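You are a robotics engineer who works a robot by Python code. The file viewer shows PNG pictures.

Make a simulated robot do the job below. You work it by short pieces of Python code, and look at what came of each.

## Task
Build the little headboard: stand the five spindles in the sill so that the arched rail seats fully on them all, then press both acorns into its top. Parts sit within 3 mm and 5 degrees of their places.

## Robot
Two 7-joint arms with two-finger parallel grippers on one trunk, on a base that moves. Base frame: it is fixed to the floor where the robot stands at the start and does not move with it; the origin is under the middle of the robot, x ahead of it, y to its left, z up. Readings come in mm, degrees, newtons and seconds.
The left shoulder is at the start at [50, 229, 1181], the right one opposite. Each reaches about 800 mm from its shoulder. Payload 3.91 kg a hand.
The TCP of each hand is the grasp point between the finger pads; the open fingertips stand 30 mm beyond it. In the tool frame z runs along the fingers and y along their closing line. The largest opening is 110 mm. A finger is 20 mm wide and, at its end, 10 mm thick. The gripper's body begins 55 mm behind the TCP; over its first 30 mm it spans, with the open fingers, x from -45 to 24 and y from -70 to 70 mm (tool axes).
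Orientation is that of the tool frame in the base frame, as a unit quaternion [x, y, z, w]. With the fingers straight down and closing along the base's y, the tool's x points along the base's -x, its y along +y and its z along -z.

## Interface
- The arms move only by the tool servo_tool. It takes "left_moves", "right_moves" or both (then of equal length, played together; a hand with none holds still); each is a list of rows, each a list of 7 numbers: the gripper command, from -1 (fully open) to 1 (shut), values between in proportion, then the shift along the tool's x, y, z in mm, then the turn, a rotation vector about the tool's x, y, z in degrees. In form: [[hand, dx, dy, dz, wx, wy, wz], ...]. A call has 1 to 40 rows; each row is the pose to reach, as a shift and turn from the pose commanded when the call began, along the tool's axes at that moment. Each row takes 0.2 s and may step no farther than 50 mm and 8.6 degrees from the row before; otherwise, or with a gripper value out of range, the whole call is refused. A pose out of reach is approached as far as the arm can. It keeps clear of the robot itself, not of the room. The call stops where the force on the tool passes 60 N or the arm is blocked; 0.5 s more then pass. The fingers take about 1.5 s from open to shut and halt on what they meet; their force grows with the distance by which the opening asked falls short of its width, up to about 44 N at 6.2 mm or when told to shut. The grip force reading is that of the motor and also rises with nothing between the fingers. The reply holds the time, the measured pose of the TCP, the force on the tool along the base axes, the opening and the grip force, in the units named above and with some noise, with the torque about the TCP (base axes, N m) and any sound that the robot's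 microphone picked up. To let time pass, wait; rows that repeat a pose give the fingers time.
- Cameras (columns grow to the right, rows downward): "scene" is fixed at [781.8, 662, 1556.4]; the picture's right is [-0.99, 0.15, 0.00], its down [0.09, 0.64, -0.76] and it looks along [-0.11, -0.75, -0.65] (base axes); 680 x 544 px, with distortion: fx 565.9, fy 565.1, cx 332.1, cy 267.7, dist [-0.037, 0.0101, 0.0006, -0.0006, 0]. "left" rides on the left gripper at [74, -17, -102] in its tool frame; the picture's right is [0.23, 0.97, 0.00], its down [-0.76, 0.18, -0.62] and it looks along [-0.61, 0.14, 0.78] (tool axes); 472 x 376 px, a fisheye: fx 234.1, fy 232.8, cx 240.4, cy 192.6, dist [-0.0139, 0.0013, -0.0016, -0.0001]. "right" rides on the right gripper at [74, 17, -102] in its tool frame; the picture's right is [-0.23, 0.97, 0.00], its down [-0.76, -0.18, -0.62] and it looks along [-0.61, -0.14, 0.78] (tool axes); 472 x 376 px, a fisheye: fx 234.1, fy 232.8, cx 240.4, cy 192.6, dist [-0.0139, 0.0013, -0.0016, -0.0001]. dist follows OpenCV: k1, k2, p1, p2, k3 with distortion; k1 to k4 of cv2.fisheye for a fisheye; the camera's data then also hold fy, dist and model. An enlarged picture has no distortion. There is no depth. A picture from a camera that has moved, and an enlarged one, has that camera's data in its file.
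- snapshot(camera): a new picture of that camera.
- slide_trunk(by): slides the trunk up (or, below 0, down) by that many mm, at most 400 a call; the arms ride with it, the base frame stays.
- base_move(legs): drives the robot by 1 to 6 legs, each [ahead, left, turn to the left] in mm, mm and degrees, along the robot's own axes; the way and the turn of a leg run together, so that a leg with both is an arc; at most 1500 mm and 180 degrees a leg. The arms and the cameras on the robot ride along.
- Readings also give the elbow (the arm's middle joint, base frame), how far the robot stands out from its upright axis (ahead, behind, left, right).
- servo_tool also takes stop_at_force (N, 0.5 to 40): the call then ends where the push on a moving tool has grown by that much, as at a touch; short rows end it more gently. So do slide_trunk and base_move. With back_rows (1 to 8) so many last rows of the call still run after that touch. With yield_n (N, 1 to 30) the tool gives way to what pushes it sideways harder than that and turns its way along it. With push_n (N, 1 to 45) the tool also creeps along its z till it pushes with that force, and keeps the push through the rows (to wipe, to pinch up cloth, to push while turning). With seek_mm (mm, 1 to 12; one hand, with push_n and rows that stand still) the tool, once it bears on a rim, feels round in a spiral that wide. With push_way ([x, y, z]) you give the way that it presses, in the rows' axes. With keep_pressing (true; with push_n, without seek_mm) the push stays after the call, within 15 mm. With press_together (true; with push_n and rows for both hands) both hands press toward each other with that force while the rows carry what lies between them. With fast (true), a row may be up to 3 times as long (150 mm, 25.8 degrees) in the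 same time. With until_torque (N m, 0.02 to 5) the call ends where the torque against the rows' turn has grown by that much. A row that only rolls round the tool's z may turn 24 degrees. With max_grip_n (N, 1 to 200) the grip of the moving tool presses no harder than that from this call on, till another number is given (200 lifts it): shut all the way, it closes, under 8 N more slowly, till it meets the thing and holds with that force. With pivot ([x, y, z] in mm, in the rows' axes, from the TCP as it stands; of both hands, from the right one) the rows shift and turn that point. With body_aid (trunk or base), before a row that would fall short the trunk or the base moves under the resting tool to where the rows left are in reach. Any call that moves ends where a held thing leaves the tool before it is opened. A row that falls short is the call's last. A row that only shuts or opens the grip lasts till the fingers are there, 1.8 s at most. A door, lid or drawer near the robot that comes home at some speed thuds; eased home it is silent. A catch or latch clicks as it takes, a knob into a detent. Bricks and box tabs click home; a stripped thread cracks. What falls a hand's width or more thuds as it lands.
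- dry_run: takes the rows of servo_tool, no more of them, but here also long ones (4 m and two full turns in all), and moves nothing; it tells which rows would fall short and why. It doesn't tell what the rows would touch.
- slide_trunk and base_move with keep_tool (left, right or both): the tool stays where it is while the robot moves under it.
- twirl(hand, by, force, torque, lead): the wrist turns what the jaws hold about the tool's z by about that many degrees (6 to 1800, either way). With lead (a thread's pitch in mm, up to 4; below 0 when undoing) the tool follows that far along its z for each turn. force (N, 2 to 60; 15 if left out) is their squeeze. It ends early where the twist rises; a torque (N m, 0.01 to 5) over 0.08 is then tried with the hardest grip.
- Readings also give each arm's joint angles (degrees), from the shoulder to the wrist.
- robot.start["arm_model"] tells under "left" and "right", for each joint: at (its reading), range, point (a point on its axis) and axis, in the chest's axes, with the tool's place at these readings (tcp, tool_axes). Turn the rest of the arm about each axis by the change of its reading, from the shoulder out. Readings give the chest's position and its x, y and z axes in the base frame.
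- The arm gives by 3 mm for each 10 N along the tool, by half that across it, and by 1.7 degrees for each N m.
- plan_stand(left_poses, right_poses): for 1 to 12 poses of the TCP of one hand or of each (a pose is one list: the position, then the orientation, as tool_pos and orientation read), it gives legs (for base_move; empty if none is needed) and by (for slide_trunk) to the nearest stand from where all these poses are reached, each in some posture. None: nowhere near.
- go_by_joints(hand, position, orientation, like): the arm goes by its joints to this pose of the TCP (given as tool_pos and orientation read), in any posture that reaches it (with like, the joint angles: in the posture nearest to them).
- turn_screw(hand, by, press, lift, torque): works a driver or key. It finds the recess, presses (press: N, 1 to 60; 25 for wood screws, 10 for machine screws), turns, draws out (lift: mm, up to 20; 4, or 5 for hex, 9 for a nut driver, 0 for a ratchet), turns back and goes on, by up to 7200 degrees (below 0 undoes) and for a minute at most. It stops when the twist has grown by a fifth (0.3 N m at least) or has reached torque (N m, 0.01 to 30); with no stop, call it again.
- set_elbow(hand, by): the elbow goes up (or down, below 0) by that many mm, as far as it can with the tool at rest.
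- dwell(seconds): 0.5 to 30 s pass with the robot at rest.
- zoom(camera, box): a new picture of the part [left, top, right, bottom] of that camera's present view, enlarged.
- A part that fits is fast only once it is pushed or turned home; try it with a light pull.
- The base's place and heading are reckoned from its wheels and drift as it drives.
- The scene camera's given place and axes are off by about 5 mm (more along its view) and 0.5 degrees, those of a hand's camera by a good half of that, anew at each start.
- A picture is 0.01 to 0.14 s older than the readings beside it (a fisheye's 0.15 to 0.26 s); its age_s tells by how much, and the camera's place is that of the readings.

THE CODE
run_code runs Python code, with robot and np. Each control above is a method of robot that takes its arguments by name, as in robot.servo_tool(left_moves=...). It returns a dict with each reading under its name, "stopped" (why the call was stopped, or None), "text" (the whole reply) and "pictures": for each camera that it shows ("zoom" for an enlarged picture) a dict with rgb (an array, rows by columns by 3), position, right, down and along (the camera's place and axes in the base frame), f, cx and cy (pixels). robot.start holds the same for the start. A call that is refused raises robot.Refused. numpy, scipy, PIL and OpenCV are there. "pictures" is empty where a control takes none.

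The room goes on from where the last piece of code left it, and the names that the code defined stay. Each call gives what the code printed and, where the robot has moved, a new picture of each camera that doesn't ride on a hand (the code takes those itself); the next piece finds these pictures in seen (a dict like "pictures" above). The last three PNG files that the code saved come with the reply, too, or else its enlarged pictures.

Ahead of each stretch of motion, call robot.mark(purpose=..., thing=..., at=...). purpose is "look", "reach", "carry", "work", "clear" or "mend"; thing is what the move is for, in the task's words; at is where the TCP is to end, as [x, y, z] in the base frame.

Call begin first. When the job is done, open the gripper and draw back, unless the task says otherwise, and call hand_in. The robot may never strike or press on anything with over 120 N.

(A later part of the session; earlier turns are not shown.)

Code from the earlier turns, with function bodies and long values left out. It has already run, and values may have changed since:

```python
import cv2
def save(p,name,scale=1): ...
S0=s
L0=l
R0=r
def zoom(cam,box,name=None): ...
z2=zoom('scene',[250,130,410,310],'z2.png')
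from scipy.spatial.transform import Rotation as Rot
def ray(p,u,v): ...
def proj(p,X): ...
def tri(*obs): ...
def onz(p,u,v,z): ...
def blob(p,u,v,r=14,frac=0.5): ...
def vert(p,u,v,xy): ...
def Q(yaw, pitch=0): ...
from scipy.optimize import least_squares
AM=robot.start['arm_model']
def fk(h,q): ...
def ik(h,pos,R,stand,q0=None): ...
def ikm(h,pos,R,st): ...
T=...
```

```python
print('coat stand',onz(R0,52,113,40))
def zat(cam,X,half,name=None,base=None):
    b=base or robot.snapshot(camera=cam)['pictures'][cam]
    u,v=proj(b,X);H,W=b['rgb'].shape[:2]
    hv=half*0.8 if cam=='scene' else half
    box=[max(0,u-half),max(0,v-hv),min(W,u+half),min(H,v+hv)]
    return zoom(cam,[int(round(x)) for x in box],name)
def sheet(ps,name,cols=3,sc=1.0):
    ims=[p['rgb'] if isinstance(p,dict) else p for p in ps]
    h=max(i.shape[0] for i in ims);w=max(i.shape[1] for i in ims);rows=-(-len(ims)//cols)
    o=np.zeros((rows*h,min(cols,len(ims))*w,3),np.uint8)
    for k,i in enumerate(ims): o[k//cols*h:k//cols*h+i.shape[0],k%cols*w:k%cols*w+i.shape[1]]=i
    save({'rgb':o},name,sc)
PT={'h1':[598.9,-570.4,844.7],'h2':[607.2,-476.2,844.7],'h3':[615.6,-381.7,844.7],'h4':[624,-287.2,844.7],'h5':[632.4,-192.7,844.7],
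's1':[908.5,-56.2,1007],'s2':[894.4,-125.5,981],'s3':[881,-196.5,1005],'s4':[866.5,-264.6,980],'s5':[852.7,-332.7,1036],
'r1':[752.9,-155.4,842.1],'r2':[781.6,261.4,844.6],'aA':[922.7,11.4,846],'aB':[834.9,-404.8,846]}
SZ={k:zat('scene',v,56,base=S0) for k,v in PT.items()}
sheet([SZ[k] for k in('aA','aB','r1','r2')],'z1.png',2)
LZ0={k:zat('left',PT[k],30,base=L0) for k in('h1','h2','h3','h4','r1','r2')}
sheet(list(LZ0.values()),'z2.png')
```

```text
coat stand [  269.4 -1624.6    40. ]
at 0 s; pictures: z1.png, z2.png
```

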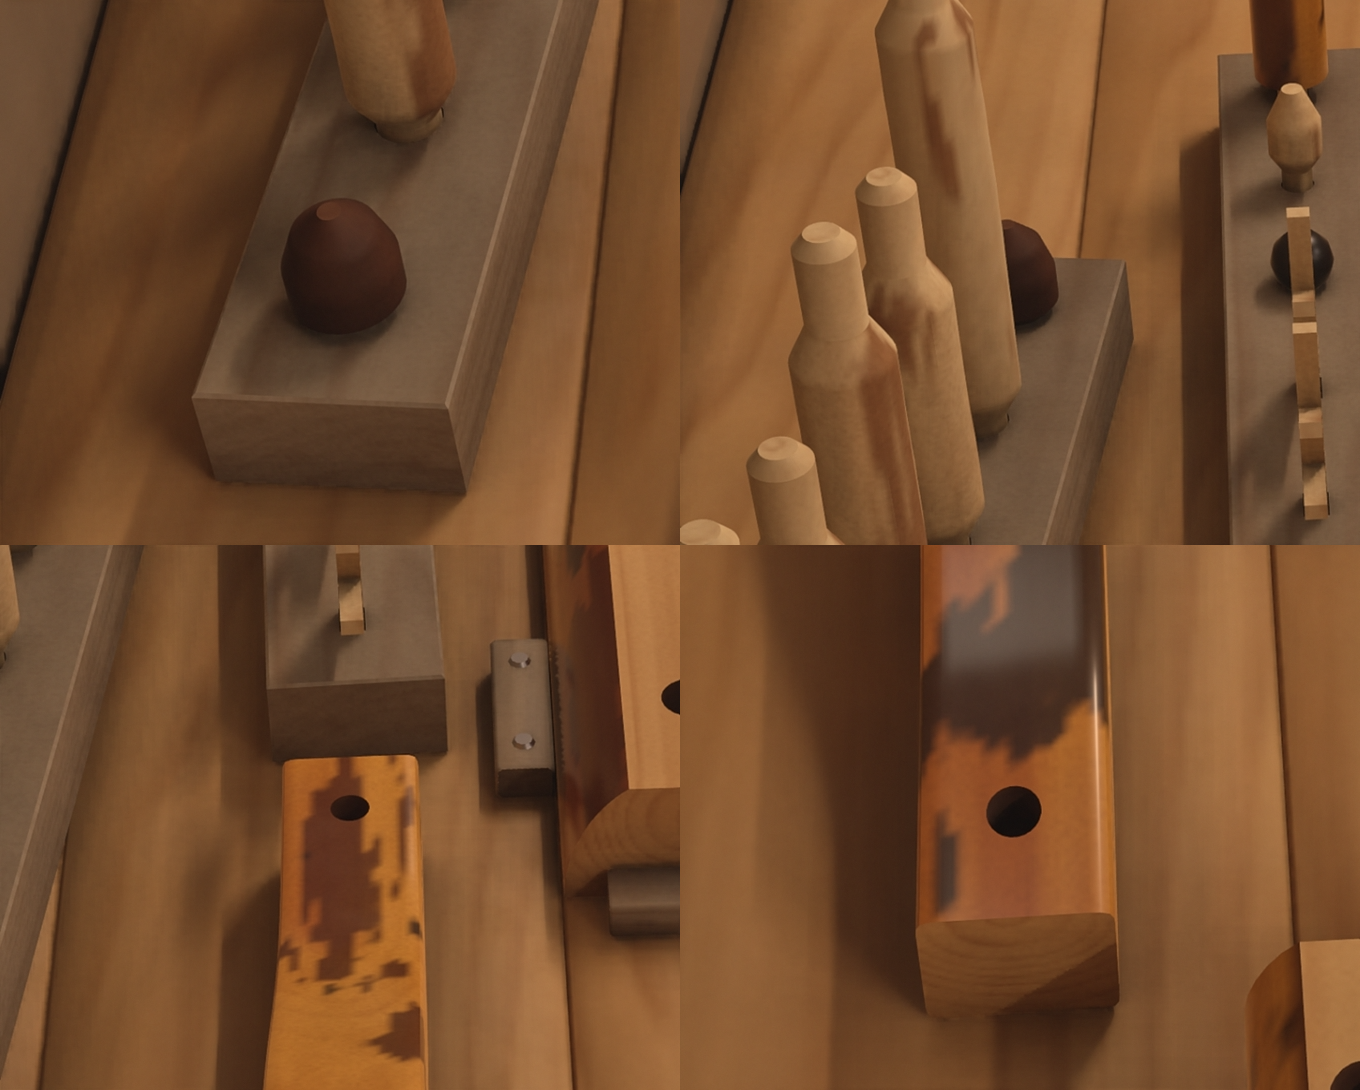

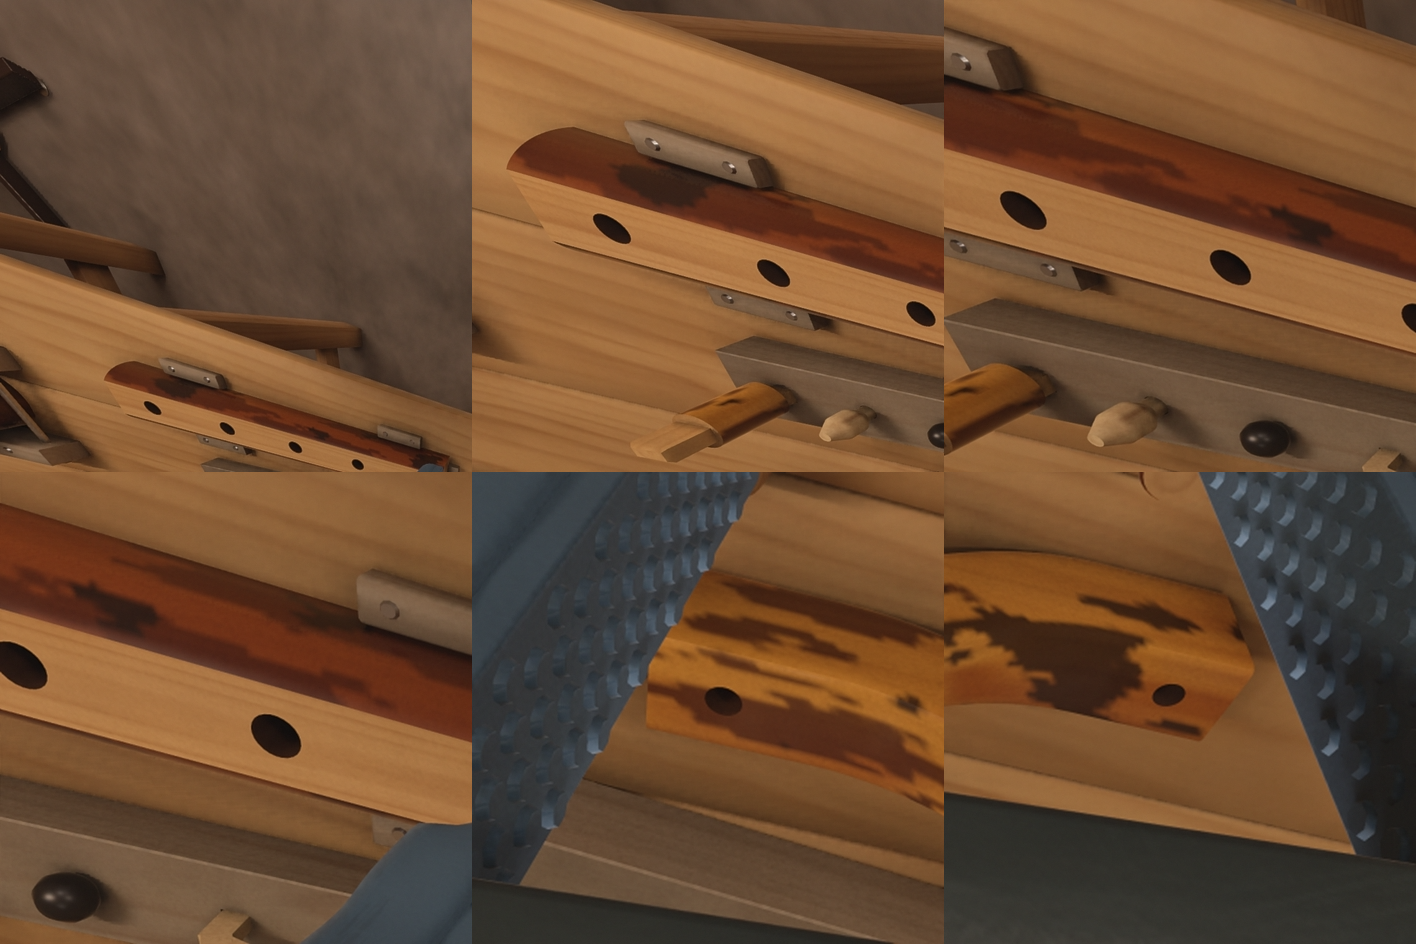

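```python
robot.mark(purpose='reach',thing='tall spindle',at=[611,-496,1160])
r=robot.base_move(legs=[[278,-201,-30]])
print(r['text'])
rr=robot.snapshot(camera='left');print(rr.keys())
L1=rr['pictures']['left'];save(L1,'l.png',2)
```

```text
time: 2.7
left_tool_pos: [603.0, -502.0, 1160.6]
left_orientation: [0.266, 0.964, 0.0, 0.0]
left_ft_force: [-0.6, 0.2, 0.6]
left_moment: [0.0, 0.03, 0.0]
left_gripper_width: 110.2
left_grasp_force: 0.1
left_joint angles: [110.1, 10.0, -86.6, 77.1, -72.0, 100.8, -110.5]
left_elbow: [634.3, -209.7, 1286.6]
right_tool_pos: [313.2, -782.7, 1112.7]
right_orientation: [0.266, 0.964, 0.0, -0.001]
right_ft_force: [-0.9, 0.6, -0.1]
right_moment: [0.01, -0.02, 0.0]
right_gripper_width: 110.4
right_grasp_force: 0.0
right_joint angles: [-6.8, 109.4, 17.9, 113.7, -68.2, 91.6, -151.7]
right_elbow: [14.9, -748.8, 1288.4]
trunk travel left (down, up): [-401.0, 102.0]
robot x, y, heading: [208.6, -262.4, -31.0]
stands out: [506.0, 295.0, 323.0, 590.0]
chest position: [209.5, -262.6, 1181.3]
chest axes: [[0.8594, -0.5114, -0.0002], [0.5114, 0.8594, 0.0003], [0.0001, -0.0004, 1.0]]
dict_keys(['stopped', 'text', 'taken', 'pictures'])
at 3 s; pictures: scene, l.png
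```

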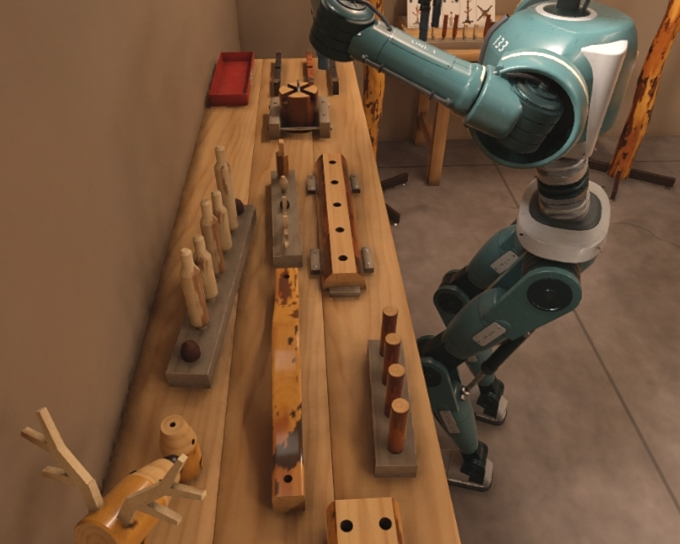

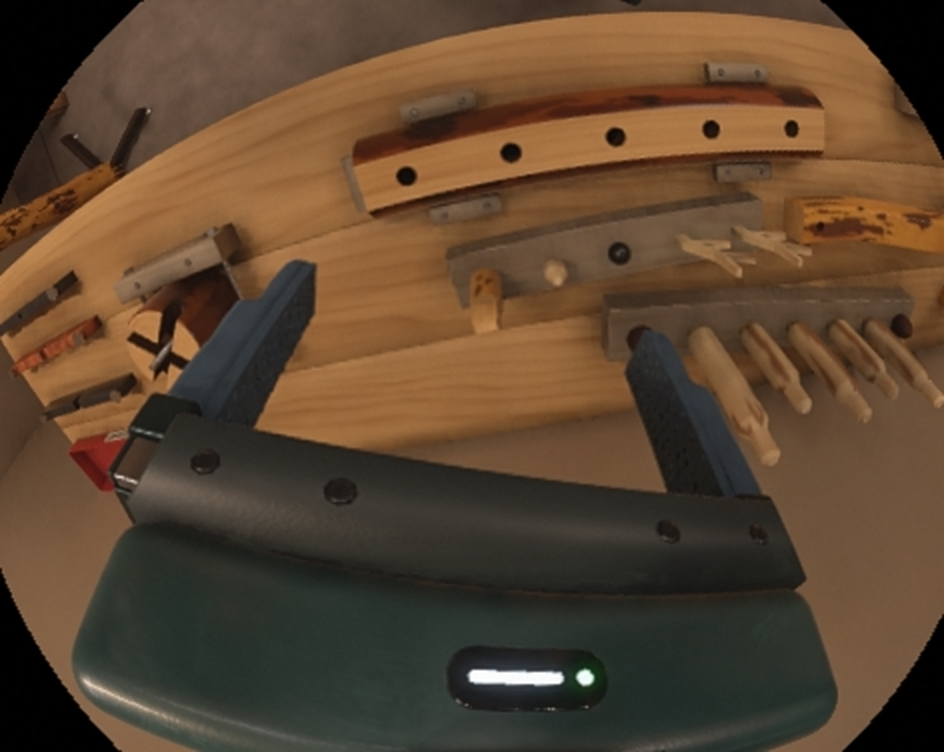

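```python
cur=r
def views(cam,keys,half=30):
    b=robot.snapshot(camera=cam)['pictures'][cam];out={'base':b}
    for k in keys:
        p=zat(cam,PT[k],half,base=b);p['basecam']=b;out[k]=p
    return out
for p in LZ0.values(): p['basecam']=L0
V1=views('left',['h1','h2','h3','h4','h5','s5','s4','s3','s2','r1'],24)
sheet([V1[k] for k in ['h1','h2','h3','h4','h5','r1']],'z1.png')
sheet([V1[k] for k in ['s5','s4','s3','s2']],'z2.png',2)
print({k:v for k,v in V1['s5'].items() if k not in('rgb','basecam')})
p=zoom('left',[335,145,465,250],'z3.png');p['basecam']=V1['base'];V1['all']=p
```

```text
{'position': array([ 531. , -480.4, 1261.7]), 'right': array([3.022e-01, 9.533e-01, 5.000e-04]), 'down': array([ 0.7445, -0.2363,  0.6243]), 'along': array([ 0.5952, -0.1883, -0.7812]), 'f': 1398.6, 'cx': -765.0, 'cy': -40.4, 'age_s': 0.178}
at 3 s; pictures: z1.png, z2.png, z3.png
```

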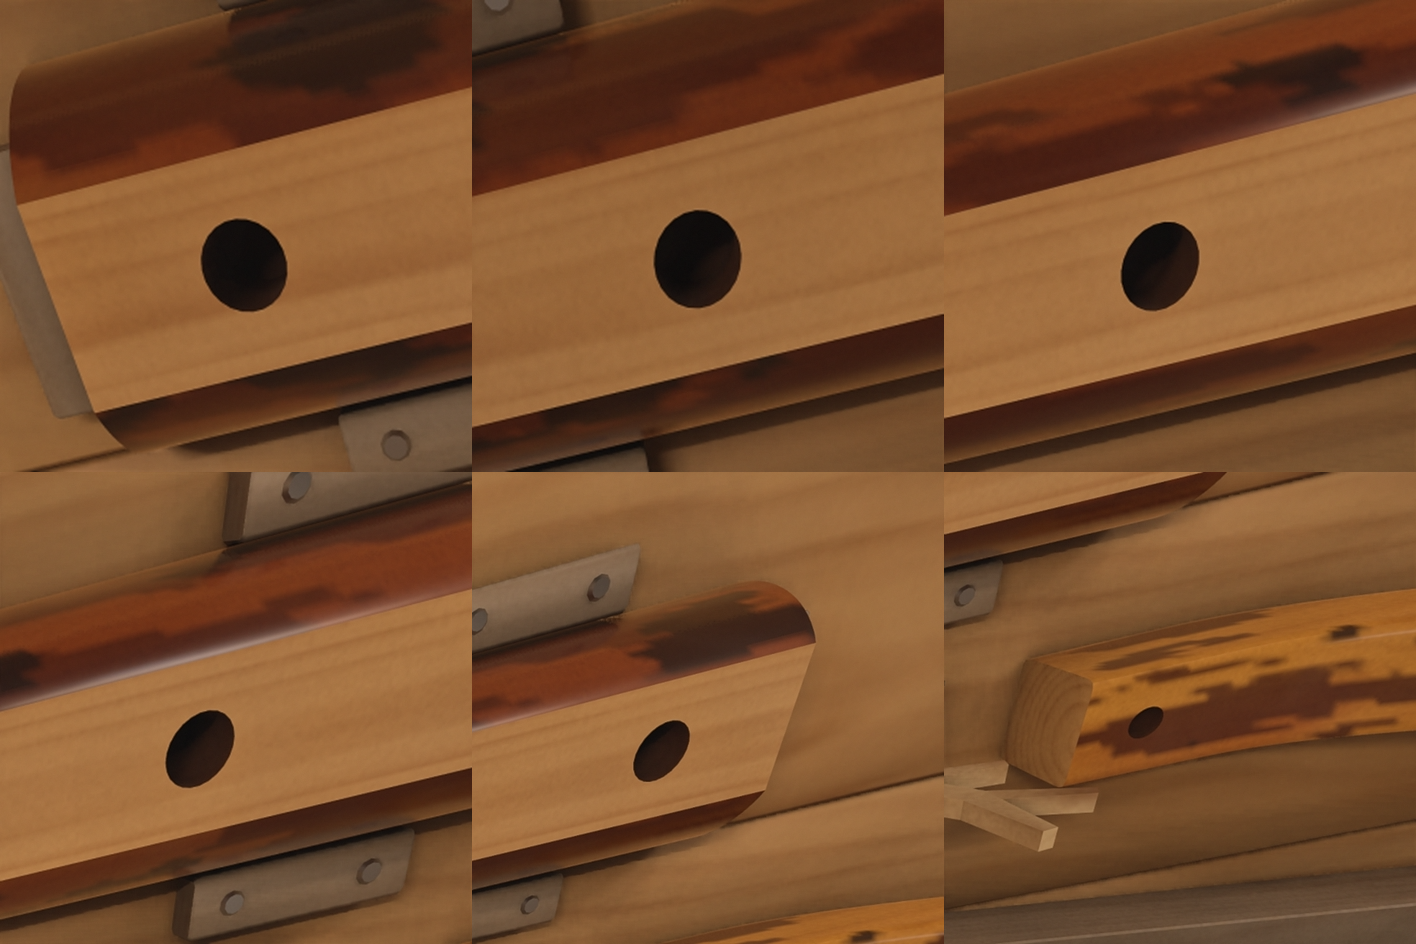

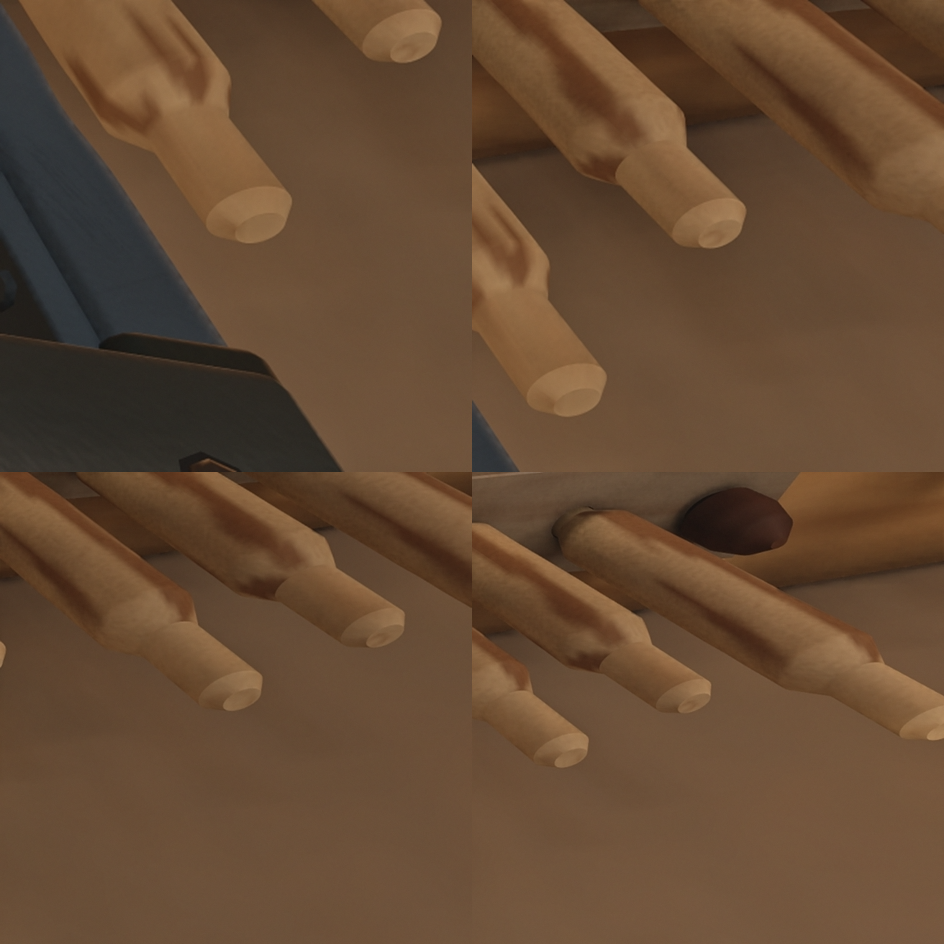

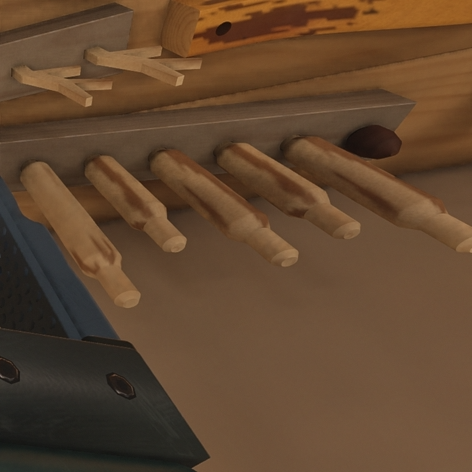

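```python
print([list(V1[k]['position']) for k in V1],[list(V1[k]['along']) for k in ['h1','h2','h3']])
def crop(p,u,v,h=60,sc=4):
    a=np.pad(p['rgb'],((h,h),(h,h),(0,0)));u=int(round(u));v=int(round(v))
    c=a[v:v+2*h,u:u+2*h].astype(float);lo,hi=np.percentile(c,[1,99.9]);c=np.clip((c-lo)/(hi-lo)*255,0,255).astype(np.uint8)
    return cv2.resize(c,None,fx=sc,fy=sc,interpolation=cv2.INTER_CUBIC)
cs=[]
for k in ['s1','s2','s3','s4','s5']:
    u,v=proj(SZ[k],PT[k]);print(k,round(u),round(v));c=crop(SZ[k],u,v);cv2.drawMarker(c,(242,242),(0,0,255),cv2.MARKER_CROSS,12);cs.append(c)
sheet(cs,'z1.png')
```

```text
[[np.float64(531.0), np.float64(-480.4), np.float64(1261.7)], [np.float64(531.0), np.float64(-480.4), np.float64(1261.7)], [np.float64(531.0), np.float64(-480.4), np.float64(1261.7)], [np.float64(531.0), np.float64(-480.4), np.float64(1261.7)], [np.float64(531.0), np.float64(-480.4), np.float64(1261.7)], [np.float64(531.0), np.float64(-480.4), np.float64(1261.7)], [np.float64(531.0), np.float64(-480.4), np.float64(1261.7)], [np.float64(531.0), np.float64(-480.4), np.float64(1261.7)], [np.float64(531.0), np.float64(-480.4), np.float64(1261.7)], [np.float64(531.0), np.float64(-480.4), np.float64(1261.7)], [np.float64(531.0), np.float64(-480.4), np.float64(1261.7)], [np.float64(531.0), np.float64(-480.4), np.float64(1261.7)]] [[np.float64(0.5952), np.float64(-0.1883), np.float64(-0.7812)], [np.float64(0.5952), np.float64(-0.1883), np.float64(-0.7812)], [np.float64(0.5952), np.float64(-0.1883), np.float64(-0.7812)]]
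s1 340 272
s2 341 273
s3 341 275
s4 338 273
s5 343 274
at 3 s; pictures: z1.png
```

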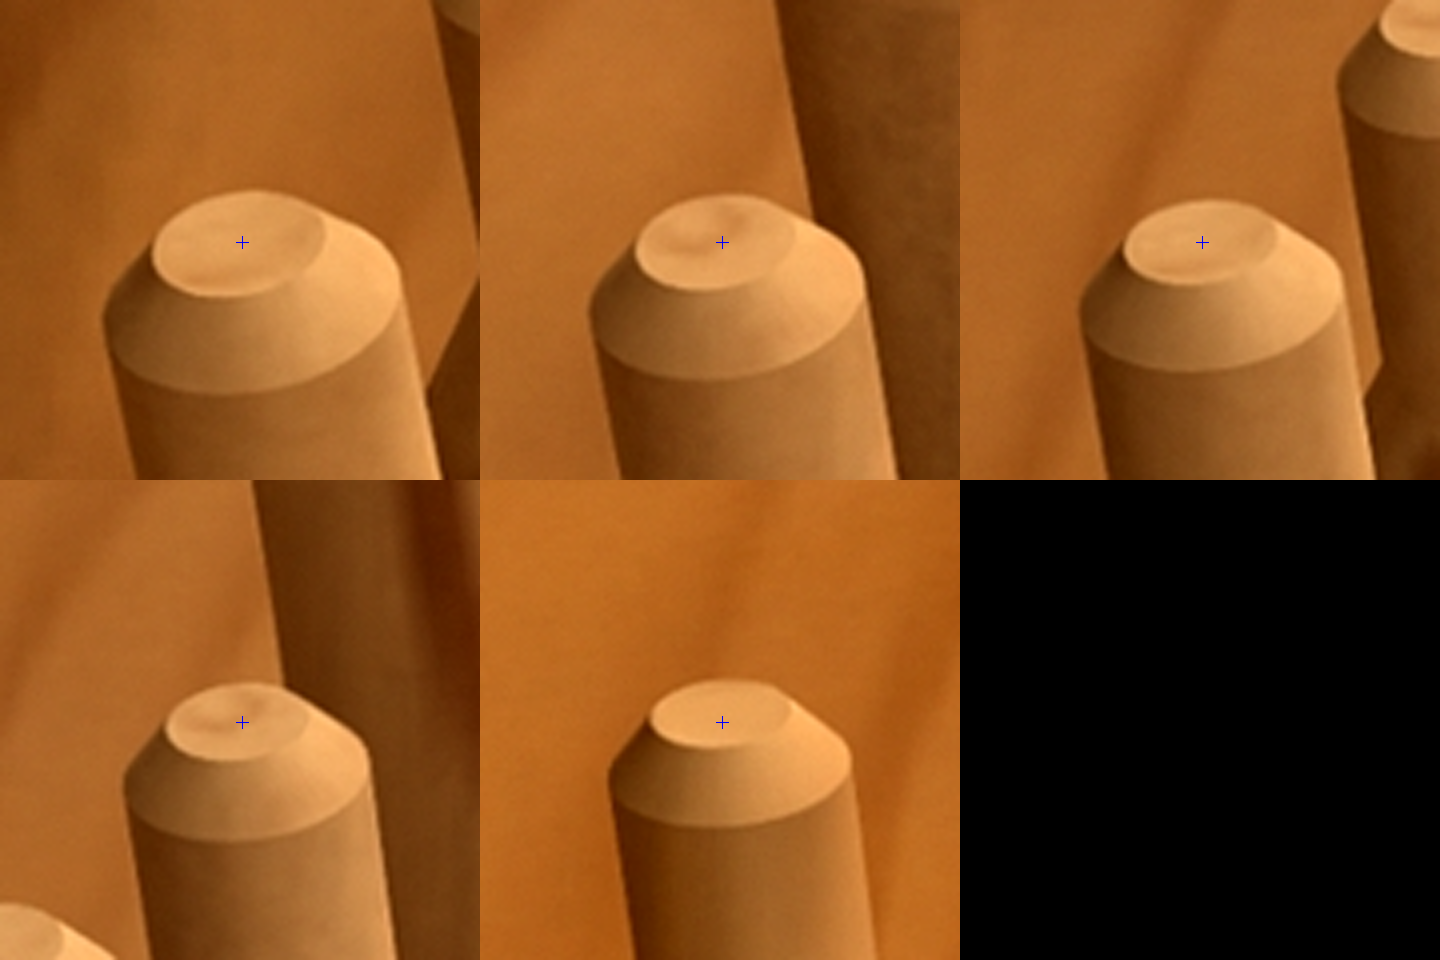

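```python
def hole(p,u,v,r=70,frac=0.5):
    g=cv2.GaussianBlur(p['rgb'].astype(np.float32)[...,0],(0,0),0.8)
    u0,v0=int(round(u)),int(round(v));x0,y0=max(u0-r,0),max(v0-r,0)
    w=g[y0:v0+r+1,x0:u0+r+1]
    lo=np.percentile(w,1);hi=np.percentile(w,70)
    m=(w<lo+(hi-lo)*frac).astype(np.uint8)
    n,lab,st,c=cv2.connectedComponentsWithStats(m)
    k=min([i for i in range(1,n) if st[i][4]>40],key=lambda i:np.hypot(*(c[i]-[u0-x0,v0-y0])))
    ct=max(cv2.findContours((lab==k).astype(np.uint8),cv2.RETR_EXTERNAL,cv2.CHAIN_APPROX_NONE)[0],key=len)
    e=cv2.fitEllipse(ct)
    return e[0][0]+x0,e[0][1]+y0,np.round(e[1],1),round(float(np.hypot(e[0][0]-c[k][0],e[0][1]-c[k][1])),2)
OBS=[] # (camtag,pic,key,u,v)
for k in ['h1','h2','h3','h4','h5','r1','r2']:
    h=hole(SZ[k],*proj(SZ[k],PT[k]),frac=0.3 if k=='r1' else 0.5);OBS.append(('S',SZ[k],k,h[0],h[1]));print('S',k,h)
for k,uv in zip(['s1','s2','s3','s4','s5'],[(339.3,272.5),(339.5,273),(340.8,275),(337,272.8),(342.8,272)]): OBS.append(('S',SZ[k],k,*uv))
for k,pk,uv in [('h1','h2',(139,228)),('h2','h3',(79,210)),('h3','h3',(286,267)),('h4','h4',(276,264)),('r1','r1',(251,229)),('r2','r2',(225,223))]:
    h=hole(LZ0[pk],*uv,r=45 if k[0]=='h' else 24,frac=0.35 if k=='r1' else 0.5);OBS.append(('L0',LZ0[pk],k,h[0],h[1]));print('L0',k,h)
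for k,uv in [('h1',(244,265)),('h2',(225,259)),('h3',(216,266)),('h4',(200,277)),('h5',(189,279)),('r1',(202,250))]:
    h=hole(V1[k],*uv,r=70 if k[0]=='h' else 24,frac=0.3 if k=='r1' else 0.6);OBS.append(('L',V1[k],k,h[0],h[1]));print('L',k,h)
for k,pk,uv in [('s5','s5',(259.5,227.5)),('s4','s4',(245.5,234)),('s3','s3',(239,227.5)),('s2','s3',(382,165))]: OBS.append(('L',V1[pk],k,*uv))
def axes(p):
    A=np.array([p['right'],p['down'],p['along']]).T
    U,_,Vt=np.linalg.svd(A);return U@Vt
CAL=np.zeros(15)
def corr(tag,p,cal=None):
    cal=CAL if cal is None else cal
    A=axes(p);c=cal[:6] if tag=='S' else cal[6:12]
    pos=p['position']+A@c[:3];A=A@Rot.from_rotvec(np.radians(c[3:])).as_matrix()
    if tag in('S','L0'):
        Rz=Rot.from_euler('z',cal[14],degrees=True).as_matrix();o=np.array([209,-262,0.])
        pos=Rz@(pos-o)+o+[cal[12],cal[13],0];A=Rz@A
    q=dict(p);q.update(position=pos,right=A[:,0],down=A[:,1],along=A[:,2]);return q
EXTRA=[]
def BA(verbose=True):
    global CAL
    keys=sorted({o[2] for o in OBS})
    sig=np.array([4,4,7,.4,.4,.4,2,2,3,.25,.25,.25,10,10,1.])
    def f(x):
        P={k:x[15+3*i:18+3*i] for i,k in enumerate(keys)};res=[]
        for tag,p,k,u,v in OBS:
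            o,d=ray(corr(tag,p,x[:15]),u,v);w=P[k]-o
            res.extend(np.cross(w,d)/(0.2+0.0003*np.linalg.norm(w)))
        for e in EXTRA: res.extend(e(P,x[:15]))
        return np.r_[res,x[:15]/sig,(x[15:]-x0[15:])/100]
    x0=np.r_[CAL,np.concatenate([PT[k] for k in keys])]
    s=least_squares(f,x0);CAL=s.x[:15]
    sd=np.sqrt(np.diag(np.linalg.inv(s.jac.T@s.jac)))
    for i,k in enumerate(keys):
        PT[k]=s.x[15+3*i:18+3*i]
        if verbose: print(k,PT[k].round(1),sd[15+3*i:18+3*i].round(1))
    print('cal',CAL.round(2),'\nsd',sd[:15].round(2))
    rs=np.linalg.norm(s.fun[:3*len(OBS)].reshape(-1,3),axis=1)
    print('rms',np.sqrt((rs**2).mean()).round(2),[(OBS[i][0],OBS[i][2],i,round(float(rs[i]),1)) for i in range(len(rs)) if rs[i]>1.5])
np.set_printoptions(suppress=True,linewidth=160)
BA()
```

```text
S h1 (341.5238494873047, 267.83219146728516, array([22.1, 44.9]), 0.02)
S h2 (336.9674377441406, 268.2355041503906, array([24.5, 47.5]), 0.01)
S h3 (339.96177673339844, 270.5172882080078, array([27.5, 50.3]), 0.01)
S h4 (338.42491912841797, 268.05419158935547, array([31.4, 53.6]), 0.01)
S h5 (333.2049102783203, 267.38206481933594, array([35.5, 57. ]), 0.0)
S r1 (349.1748580932617, 262.6909065246582, array([24.8, 36.7]), 0.04)
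S r2 (333.3901596069336, 266.2008056640625, array([49.6, 54.2]), 0.01)
L0 h1 (139.45053482055664, 228.29552459716797, array([17.3, 43.3]), 0.01)
L0 h2 (78.78277587890625, 209.79165267944336, array([24.9, 53.1]), 0.01)
L0 h3 (286.00347900390625, 266.98302841186523, array([24.9, 46. ]), 0.0)
L0 h4 (275.57402420043945, 263.50412368774414, array([34.5, 54.8]), 0.02)
L0 r1 (250.50187873840332, 228.1019287109375, array([23. , 35.4]), 0.04)
L0 r2 (224.34628295898438, 222.54327964782715, array([20.6, 32.1]), 0.0)
L h1 (243.6400146484375, 264.97314453125, array([82.9, 94.5]), 0.0)
L h2 (225.01902770996094, 258.6670150756836, array([85.9, 97.6]), 0.01)
L h3 (215.52686309814453, 265.8505859375, array([72.1, 92.4]), 0.0)
L h4 (199.43362426757812, 276.5319366455078, array([57. , 85.1]), 0.0)
L h5 (188.99380493164062, 278.60154724121094, array([40.8, 71.6]), 0.0)
L r1 (200.94306182861328, 249.85487365722656, array([19.7, 38.8]), 0.01)
h1 [ 600.  -572.   846.4] [2.8 2.2 4.5]
h2 [ 608.4 -477.9  846.2] [2.8 2.  4.4]
h3 [ 616.8 -383.7  846. ] [2.7 2.2 4.2]
h4 [ 625.1 -289.5  845.7] [2.8 2.5 4.1]
h5 [ 633.4 -195.3  845.5] [2.8 3.  4. ]
r1 [ 748.6 -158.4  843.6] [3.1 3.2 4. ]
r2 [781.3 259.1 843.4] [3.9 5.8 4. ]
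s1 [ 908.5  -56.2 1007. ] [14.5 78.6 60.4]
s2 [ 894.4 -121.6  984.1] [3.4 3.5 3.2]
s3 [ 880.5 -189.8 1009.5] [3.3 3.1 3.1]
s4 [ 866.7 -258.2  984.2] [3.2 2.8 3.2]
s5 [ 852.9 -326.1 1040. ] [3.1 2.5 3. ]
cal [ 1.12 -0.1  -2.33 -0.06 -0.04 -0.16 -0.23  0.02  0.47 -0.06 -0.12  0.06 -0.02 -3.12  0.06] 
sd [3.42 3.3  5.91 0.18 0.2  0.29 1.93 1.93 2.71 0.21 0.14 0.16 2.36 4.37 0.11]
rms 0.2 []
at 3 s; pictures: none, as the robot has not moved
```

```python
MOUNT=[]
def addmount(r,p):
    Rt=Rot.from_quat(r['left_orientation']);MOUNT.append((Rt.inv().apply(p['position']-np.array(r['left_tool_pos'])),Rt.inv()*Rot.from_matrix(axes(p))))
addmount(robot.start,L0);addmount(cur,L1)
def toolof(p):
    t=np.mean([m[0] for m in MOUNT],0);Rm=Rot.concatenate([m[1] for m in MOUNT]).mean()
    Rt=Rot.from_matrix(axes(p))*Rm.inv();return p['position']-Rt.apply(t),Rt
def snapL(): return robot.snapshot(camera='left')['pictures']['left']
def pose(): return toolof(snapL())
def gcmd(w): return float(np.clip(1-2*w/110,-1,1))
def show(r):
    global cur;cur=r
    p=snapL();addmount(r,p);t,R=toolof(p)
    print('t',r['time'],'stop',r['stopped'],'pos',t.round(1),'ypr',(R*Q(0).inv()).as_euler('zyx',degrees=True).round(2),'F',r['left_ft_force'],'M',r['left_moment'],'w',r['left_gripper_width'],'g',r['left_grasp_force'],'\n q',r['left_joint angles'],'el',r['left_elbow'],'chest',r['chest position'])
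    std=('time','left_','right_','trunk tr','robot x','stands','chest')
    for ln in r['text'].split('\n'):
        if not ln.startswith(std): print('  >>',ln)
def plan(wps,R1=None,g0=None,g1=None,v=45,blend=40,turn=(0,1),gr=(0,1),acc=14):
    p0,R0_=pose();pts=[p0]+[np.array(w,float) for w in wps];R1=R0_ if R1 is None else R1
    path=[pts[0]]
    for i in range(1,len(pts)-1):
        a,b,c=pts[i-1],pts[i],pts[i+1];bl=blend[i-1] if np.ndim(blend) else blend
        la,lc=np.linalg.norm(a-b),np.linalg.norm(c-b)
        A=b+(a-b)/la*min(bl,la*(0.95 if i==1 else .5));C=b+(c-b)/lc*min(bl,lc*(0.95 if i==len(pts)-2 else .5))
        path+=[(1-t)**2*A+2*t*(1-t)*b+t*t*C for t in np.linspace(0,1,20)]
    path=np.array(path+[pts[-1]]);s=np.r_[0,np.cumsum(np.linalg.norm(np.diff(path,axis=0),axis=1))]
    rv=(R0_.inv()*R1).as_rotvec(degrees=True)
    for n in range(1,41):
        w=np.array([min(v,acc*(i+.7),acc*(n-i-.3)) for i in range(n)])
        fr=np.cumsum(w)/w.sum();tt=np.arange(1,n+1)/n
        ft=np.clip((tt-turn[0])/(turn[1]-turn[0]),0,1);ft=.6*ft+.4*(.5-.5*np.cos(np.pi*ft))
        if w.sum()>=s[-1] and np.diff(np.r_[0,ft]).max()*np.linalg.norm(rv)<8.3: break
    rows=[]
    for f,a,t in zip(fr,ft,tt):
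        P=np.array([np.interp(f*s[-1],s,path[:,k]) for k in range(3)])
        g=g0 if g1 is None else g0+(g1-g0)*np.clip((t-gr[0])/(gr[1]-gr[0]),0,1)
        rows.append([float(x) for x in (g,*R0_.inv().apply(P-p0),*(rv*a))])
    return rows
def go(wps,R1=None,g0=None,g1=None,kw={},**k):
    rows=plan(wps,R1,g0,g1,**k);r=robot.servo_tool(left_moves=rows,**kw);show(r);return r
def fingerviews(w):
    b=snapL();t,R=toolof(b)
    return [zat('left',t+R.apply([0,s*w/2,24]),30,base=b) for s in(-1,1)]
F110=fingerviews(110)
rows=plan([[840,-335,1125],[853,-326,1088]],Q(-5),-1,gcmd(56),gr=(0.1,0.7))
print(len(rows),robot.dry_run(left_moves=rows)['text'])
robot.mark(purpose='reach',thing='tall spindle',at=[853,-326,994])
show(robot.servo_tool(left_moves=rows))
F56=fingerviews(56);sheet(F110+F56,'z1.png',2,1.5)
save(snapL(),'l.png',2)
```

```text
11 every row is in reach
t 5.4 stop None pos [ 851.8 -326.8 1087.9] ypr [-4.99  0.14  0.17] F [0.3, 0.0, -0.5] M [-0.01, -0.01, 0.02] w 56.4 g 0.0 
 q [102.1, 34.4, -93.8, 60.7, -82.8, 97.8, -127.8] el [678.0, -90.0, 1235.8] chest [209.6, -262.6, 1181.5]
  >> left joints allow a turn about the tool's z of: [40.0, -300.0]
at 5 s; pictures: scene, z1.png, l.png
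```

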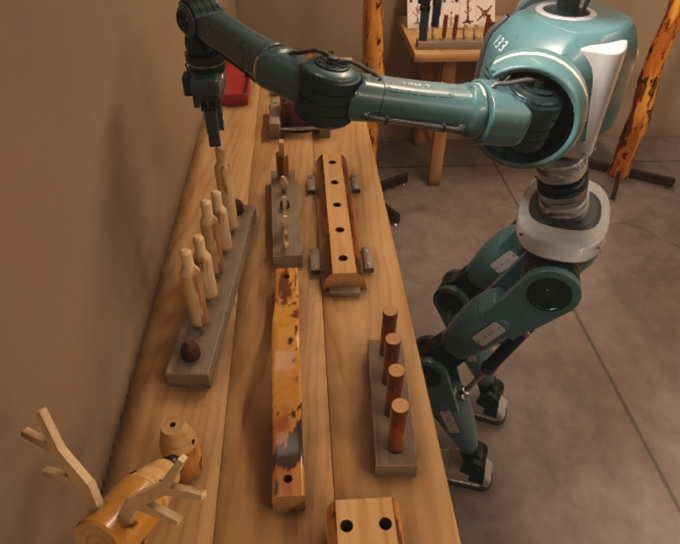

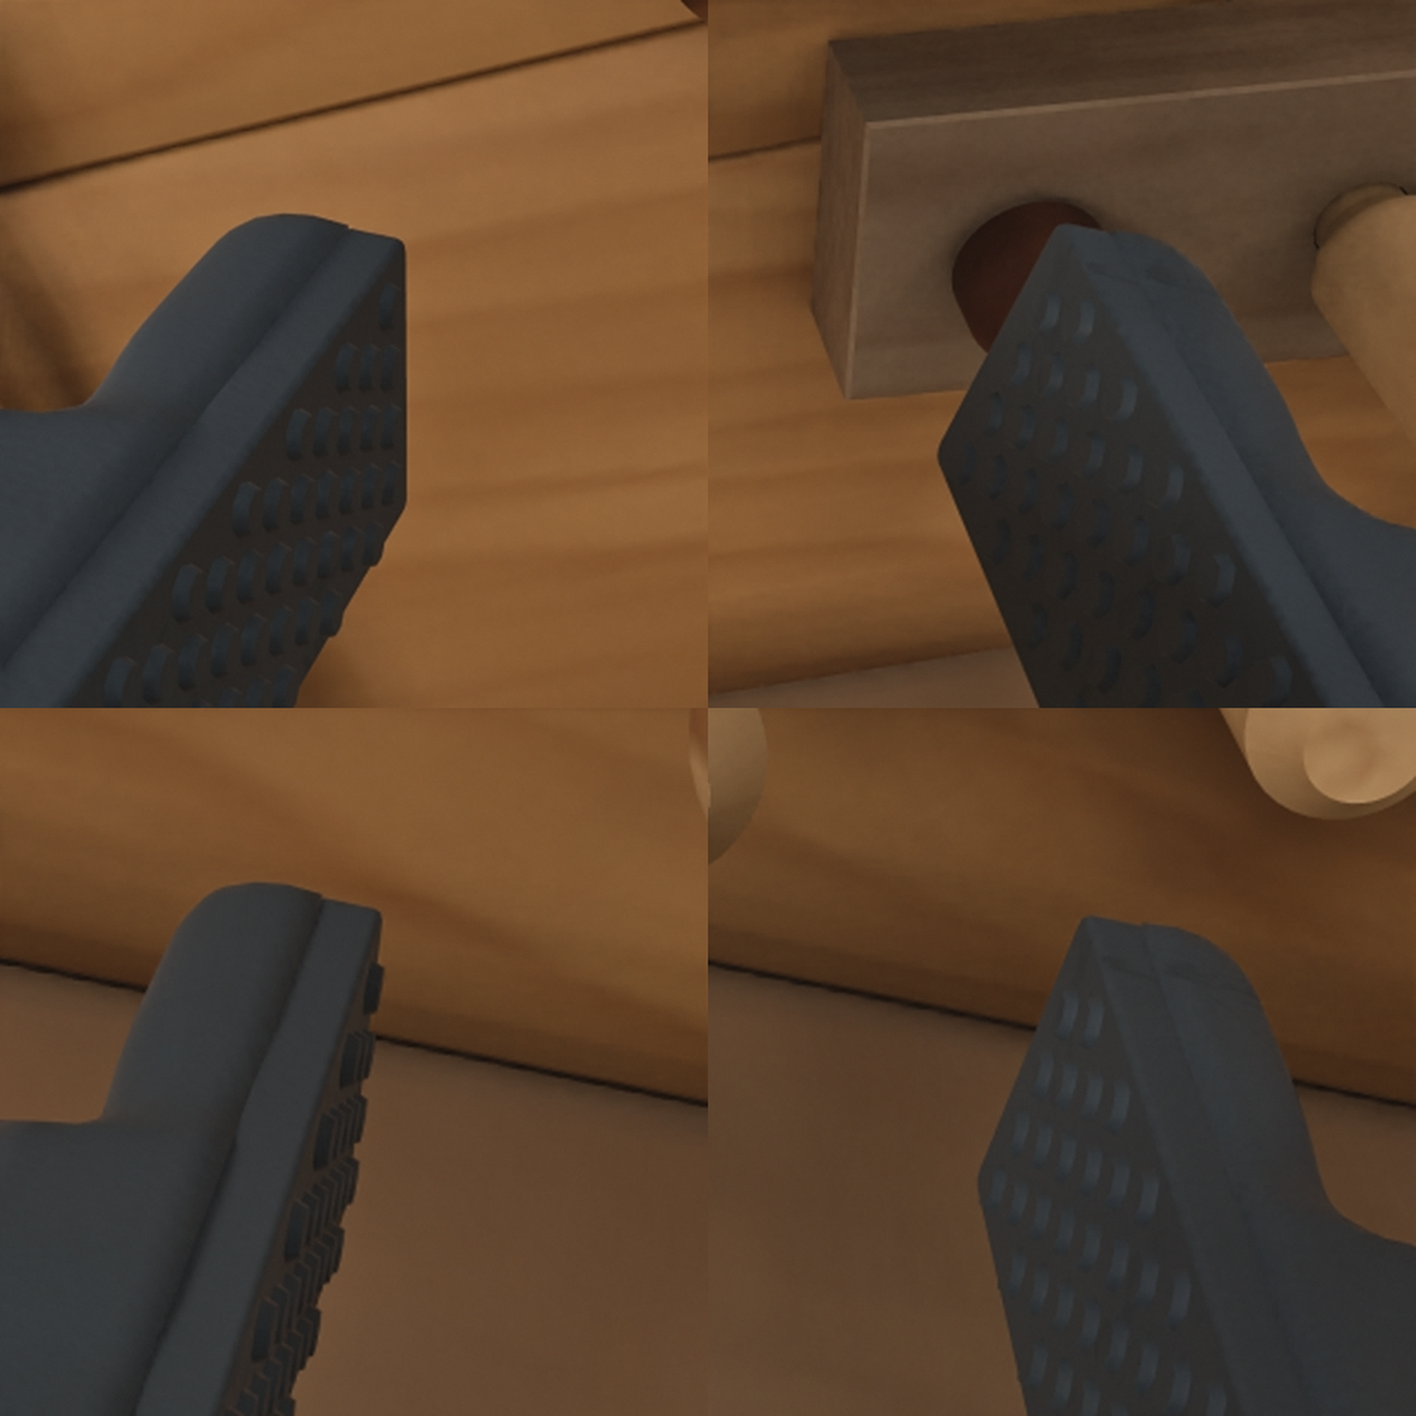

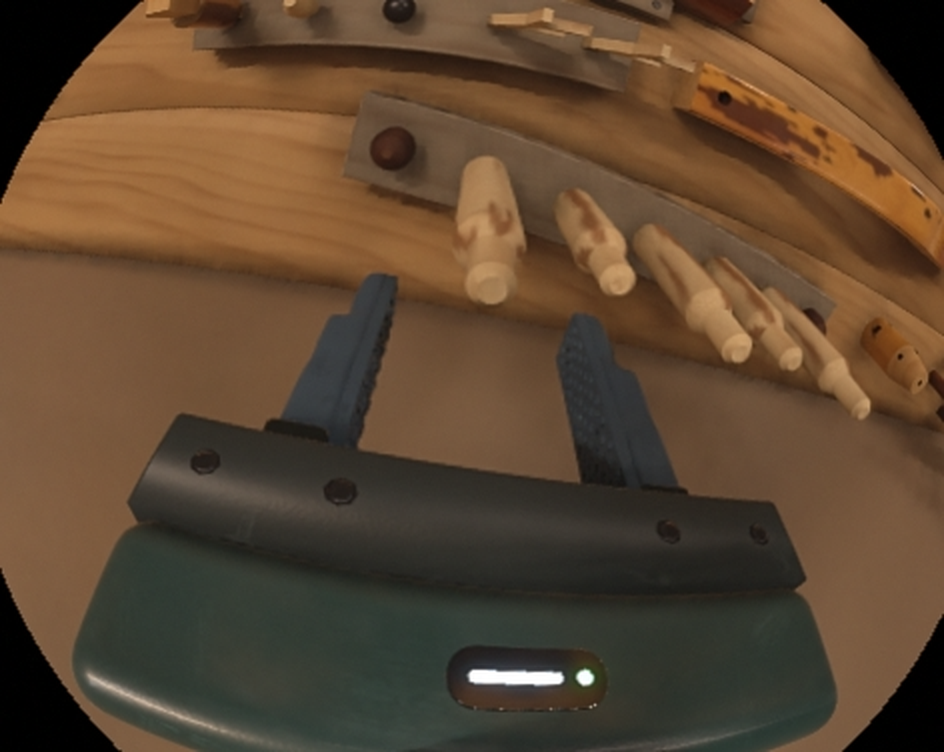

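```python
PT['s1']=np.array([908.5,-52.5,1009.5]);PT['aB']=np.array([837,-397,868.]);PT['aA']=np.array([922,15,868.])
V2=views('left',['s5','s4','s3','s2','s1','aB','r1'],20)
sheet([V2[k] for k in ['s5','s4','s3','s2','s1','aB','r1']],'z1.png')
t2,R2=toolof(V2['base'])
G2=zat('scene',t2+[0,0,-20],56,'z2.png')
for s_ in(-1,1):
  for x_ in(10,-10): print(s_,x_,proj(corr('S',G2),t2+R2.apply([x_,s_*28.2,30])).round(1),proj(corr('S',G2),t2+R2.apply([x_,s_*38.2,30])).round(1))
FO=[(F110[0],10,-55.1,406/1.5,239/1.5),(F110[0],-10,-55.1,406/1.5,505/1.5),(F110[1],10,55.1,(1059-708)/1.5,222/1.5),(F110[1],-10,55.1,(936-708)/1.5,456/1.5),
(F56[0],10,-28.2,383/1.5,(910-708)/1.5),(F56[1],10,28.2,(1085-708)/1.5,(914-708)/1.5),(F56[1],-10,28.2,(977-708)/1.5,(1180-708)/1.5)]
for p,x_,y_,u,v in FO:
    t,R=toolof(p);o,d=ray(p,u,v);o=R.inv().apply(o-t);d=R.inv().apply(d);print(x_,y_,(o+d*(30-o[2])/d[2]).round(2))
print(o)
```

```text
-1 10 [386.5 262.1] [389.3 247.8]
-1 -10 [323.2 263.8] [326.4 249.5]
1 10 [370.3 346.7] [367.3 362.5]
1 -10 [304.4 348.6] [300.9 364.3]
10 -55.1 [  7.16 -55.67  30.  ]
-10 -55.1 [-12.21 -55.63  30.  ]
10 55.1 [ 7.74 55.4  30.  ]
-10 55.1 [-11.78  55.64  30.  ]
10 -28.2 [  7.26 -28.88  30.  ]
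10 28.2 [ 7.59 28.65 30.  ]
-10 28.2 [-11.72  28.73  30.  ]
[  73.12810251  -18.05006592 -102.00331846]
at 5 s; pictures: z1.png, z2.png
```

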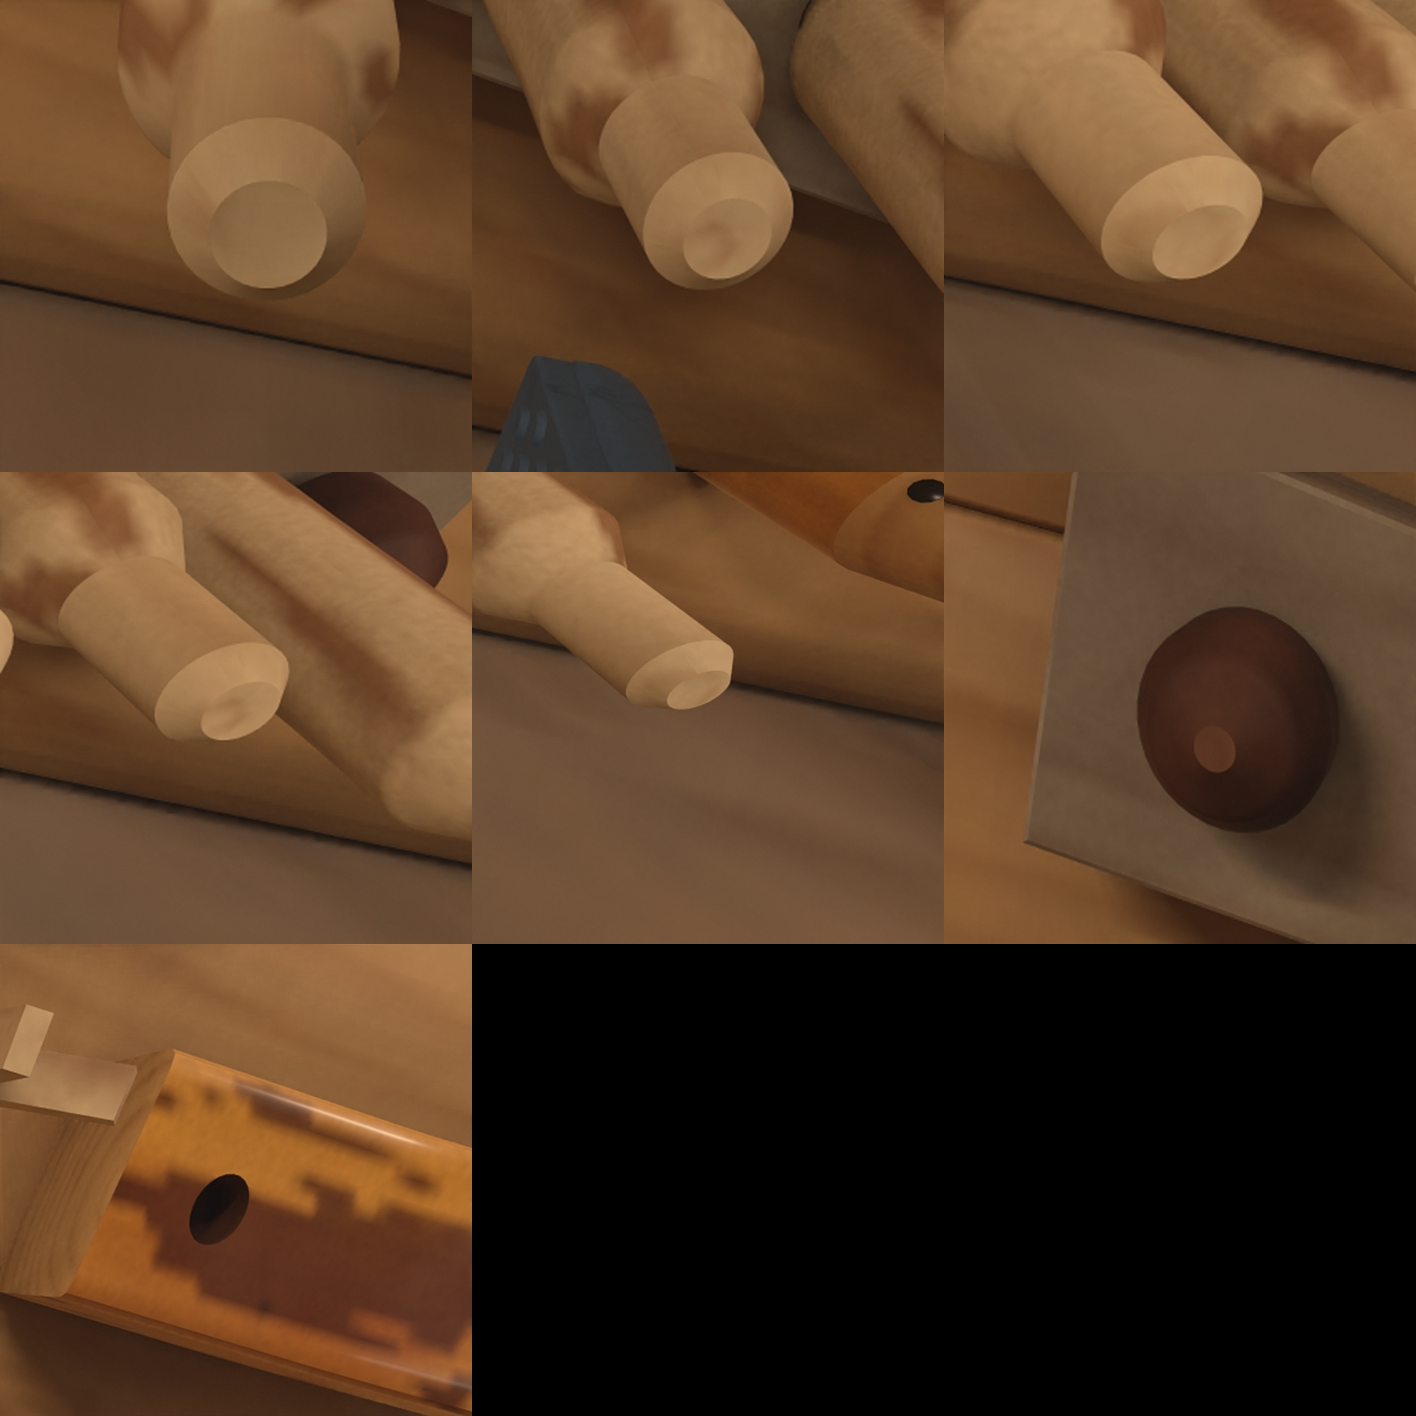

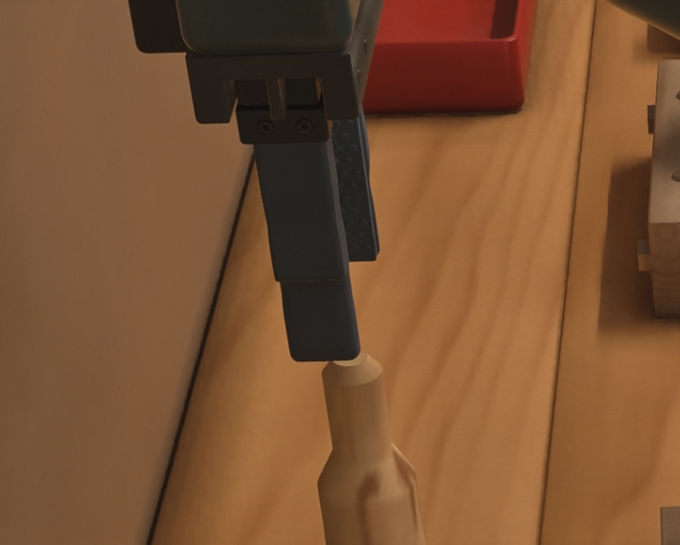

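```python
for k,uv in [('s5',(269,234.3)),('s4',(255,238.5)),('s3',(254.5,241.5)),('s2',(239.5,238.3)),('s1',(226.5,217.7)),('aB',(270.5,277))]: OBS.append(('L',V2[k],k,*uv))
h=hole(V2['r1'],219,265,r=45,frac=0.42);print(h);OBS.append(('L',V2['r1'],'r1',219,265.3))
def ex_f(P,cal):
    res=[]
    for p,x_,y_,u,v in FO:
        t,R=TP[id(p)];o,d=ray(corr('L',p,cal),u,v);X=t+R.apply([x_*.97,y_+.5*np.sign(y_),29.8]);res.extend(np.cross(X-o,d)/0.7)
    for X,u,v in [([0,37.7,29.6],325.5,360.5),([9.7,-28.7,29.8],378,260)]:
        o,d=ray(corr('S',G2,cal),u,v);res.extend(np.cross(t2+R2.apply(X)-o,d)/0.7)
    return res
TP={id(f[0]):toolof(f[0]) for f in FO}
def ex_level(P,cal): return [(P['h1'][2]-P['h5'][2])/0.3,(P['r1'][2]-P['r2'][2])/1.5]
EXTRA[:]=[ex_f,ex_level]
OBS.append(('S',SZ['aA'],'aA',329,212))
BA()
```

```text
(218.01858520507812, 263.5866241455078, array([45., 75.]), 0.13)
aA [917.3  12.8 869. ] [15.1 67.7 72. ]
aB [ 838.4 -393.5  867.7] [18.9 16.4 96.8]
h1 [ 598.2 -570.1  847.1] [0.8 0.6 1. ]
h2 [ 606.1 -476.   847.2] [0.8 0.5 1. ]
h3 [ 613.9 -381.9  847.1] [0.7 0.5 1. ]
h4 [ 621.7 -287.7  847. ] [0.7 0.6 1. ]
h5 [ 629.4 -193.6  847.1] [0.7 0.7 1. ]
r1 [ 744.5 -156.1  844.7] [0.6 0.5 0.9]
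r2 [774.7 260.9 844.7] [1.  1.3 1.2]
s1 [ 902.9  -49.5 1010.8] [0.5 0.8 0.7]
s2 [ 889.7 -118.3  985.3] [0.5 0.6 0.7]
s3 [ 876.4 -186.5 1010.6] [0.4 0.5 0.6]
s4 [ 863.  -255.   985.1] [0.4 0.4 0.7]
s5 [ 849.7 -323.1 1040.8] [0.4 0.3 0.6]
cal [ 6.58 -1.4  -3.15 -0.12 -0.19 -0.44  0.18 -1.51 -1.67 -0.04  0.1  -0.15 -1.66 -3.34  0.08] 
sd [2.15 2.1  1.96 0.1  0.14 0.15 0.29 0.44 0.63 0.11 0.05 0.06 0.83 1.21 0.09]
rms 0.42 []
at 5 s; pictures: none, as the robot has not moved
```

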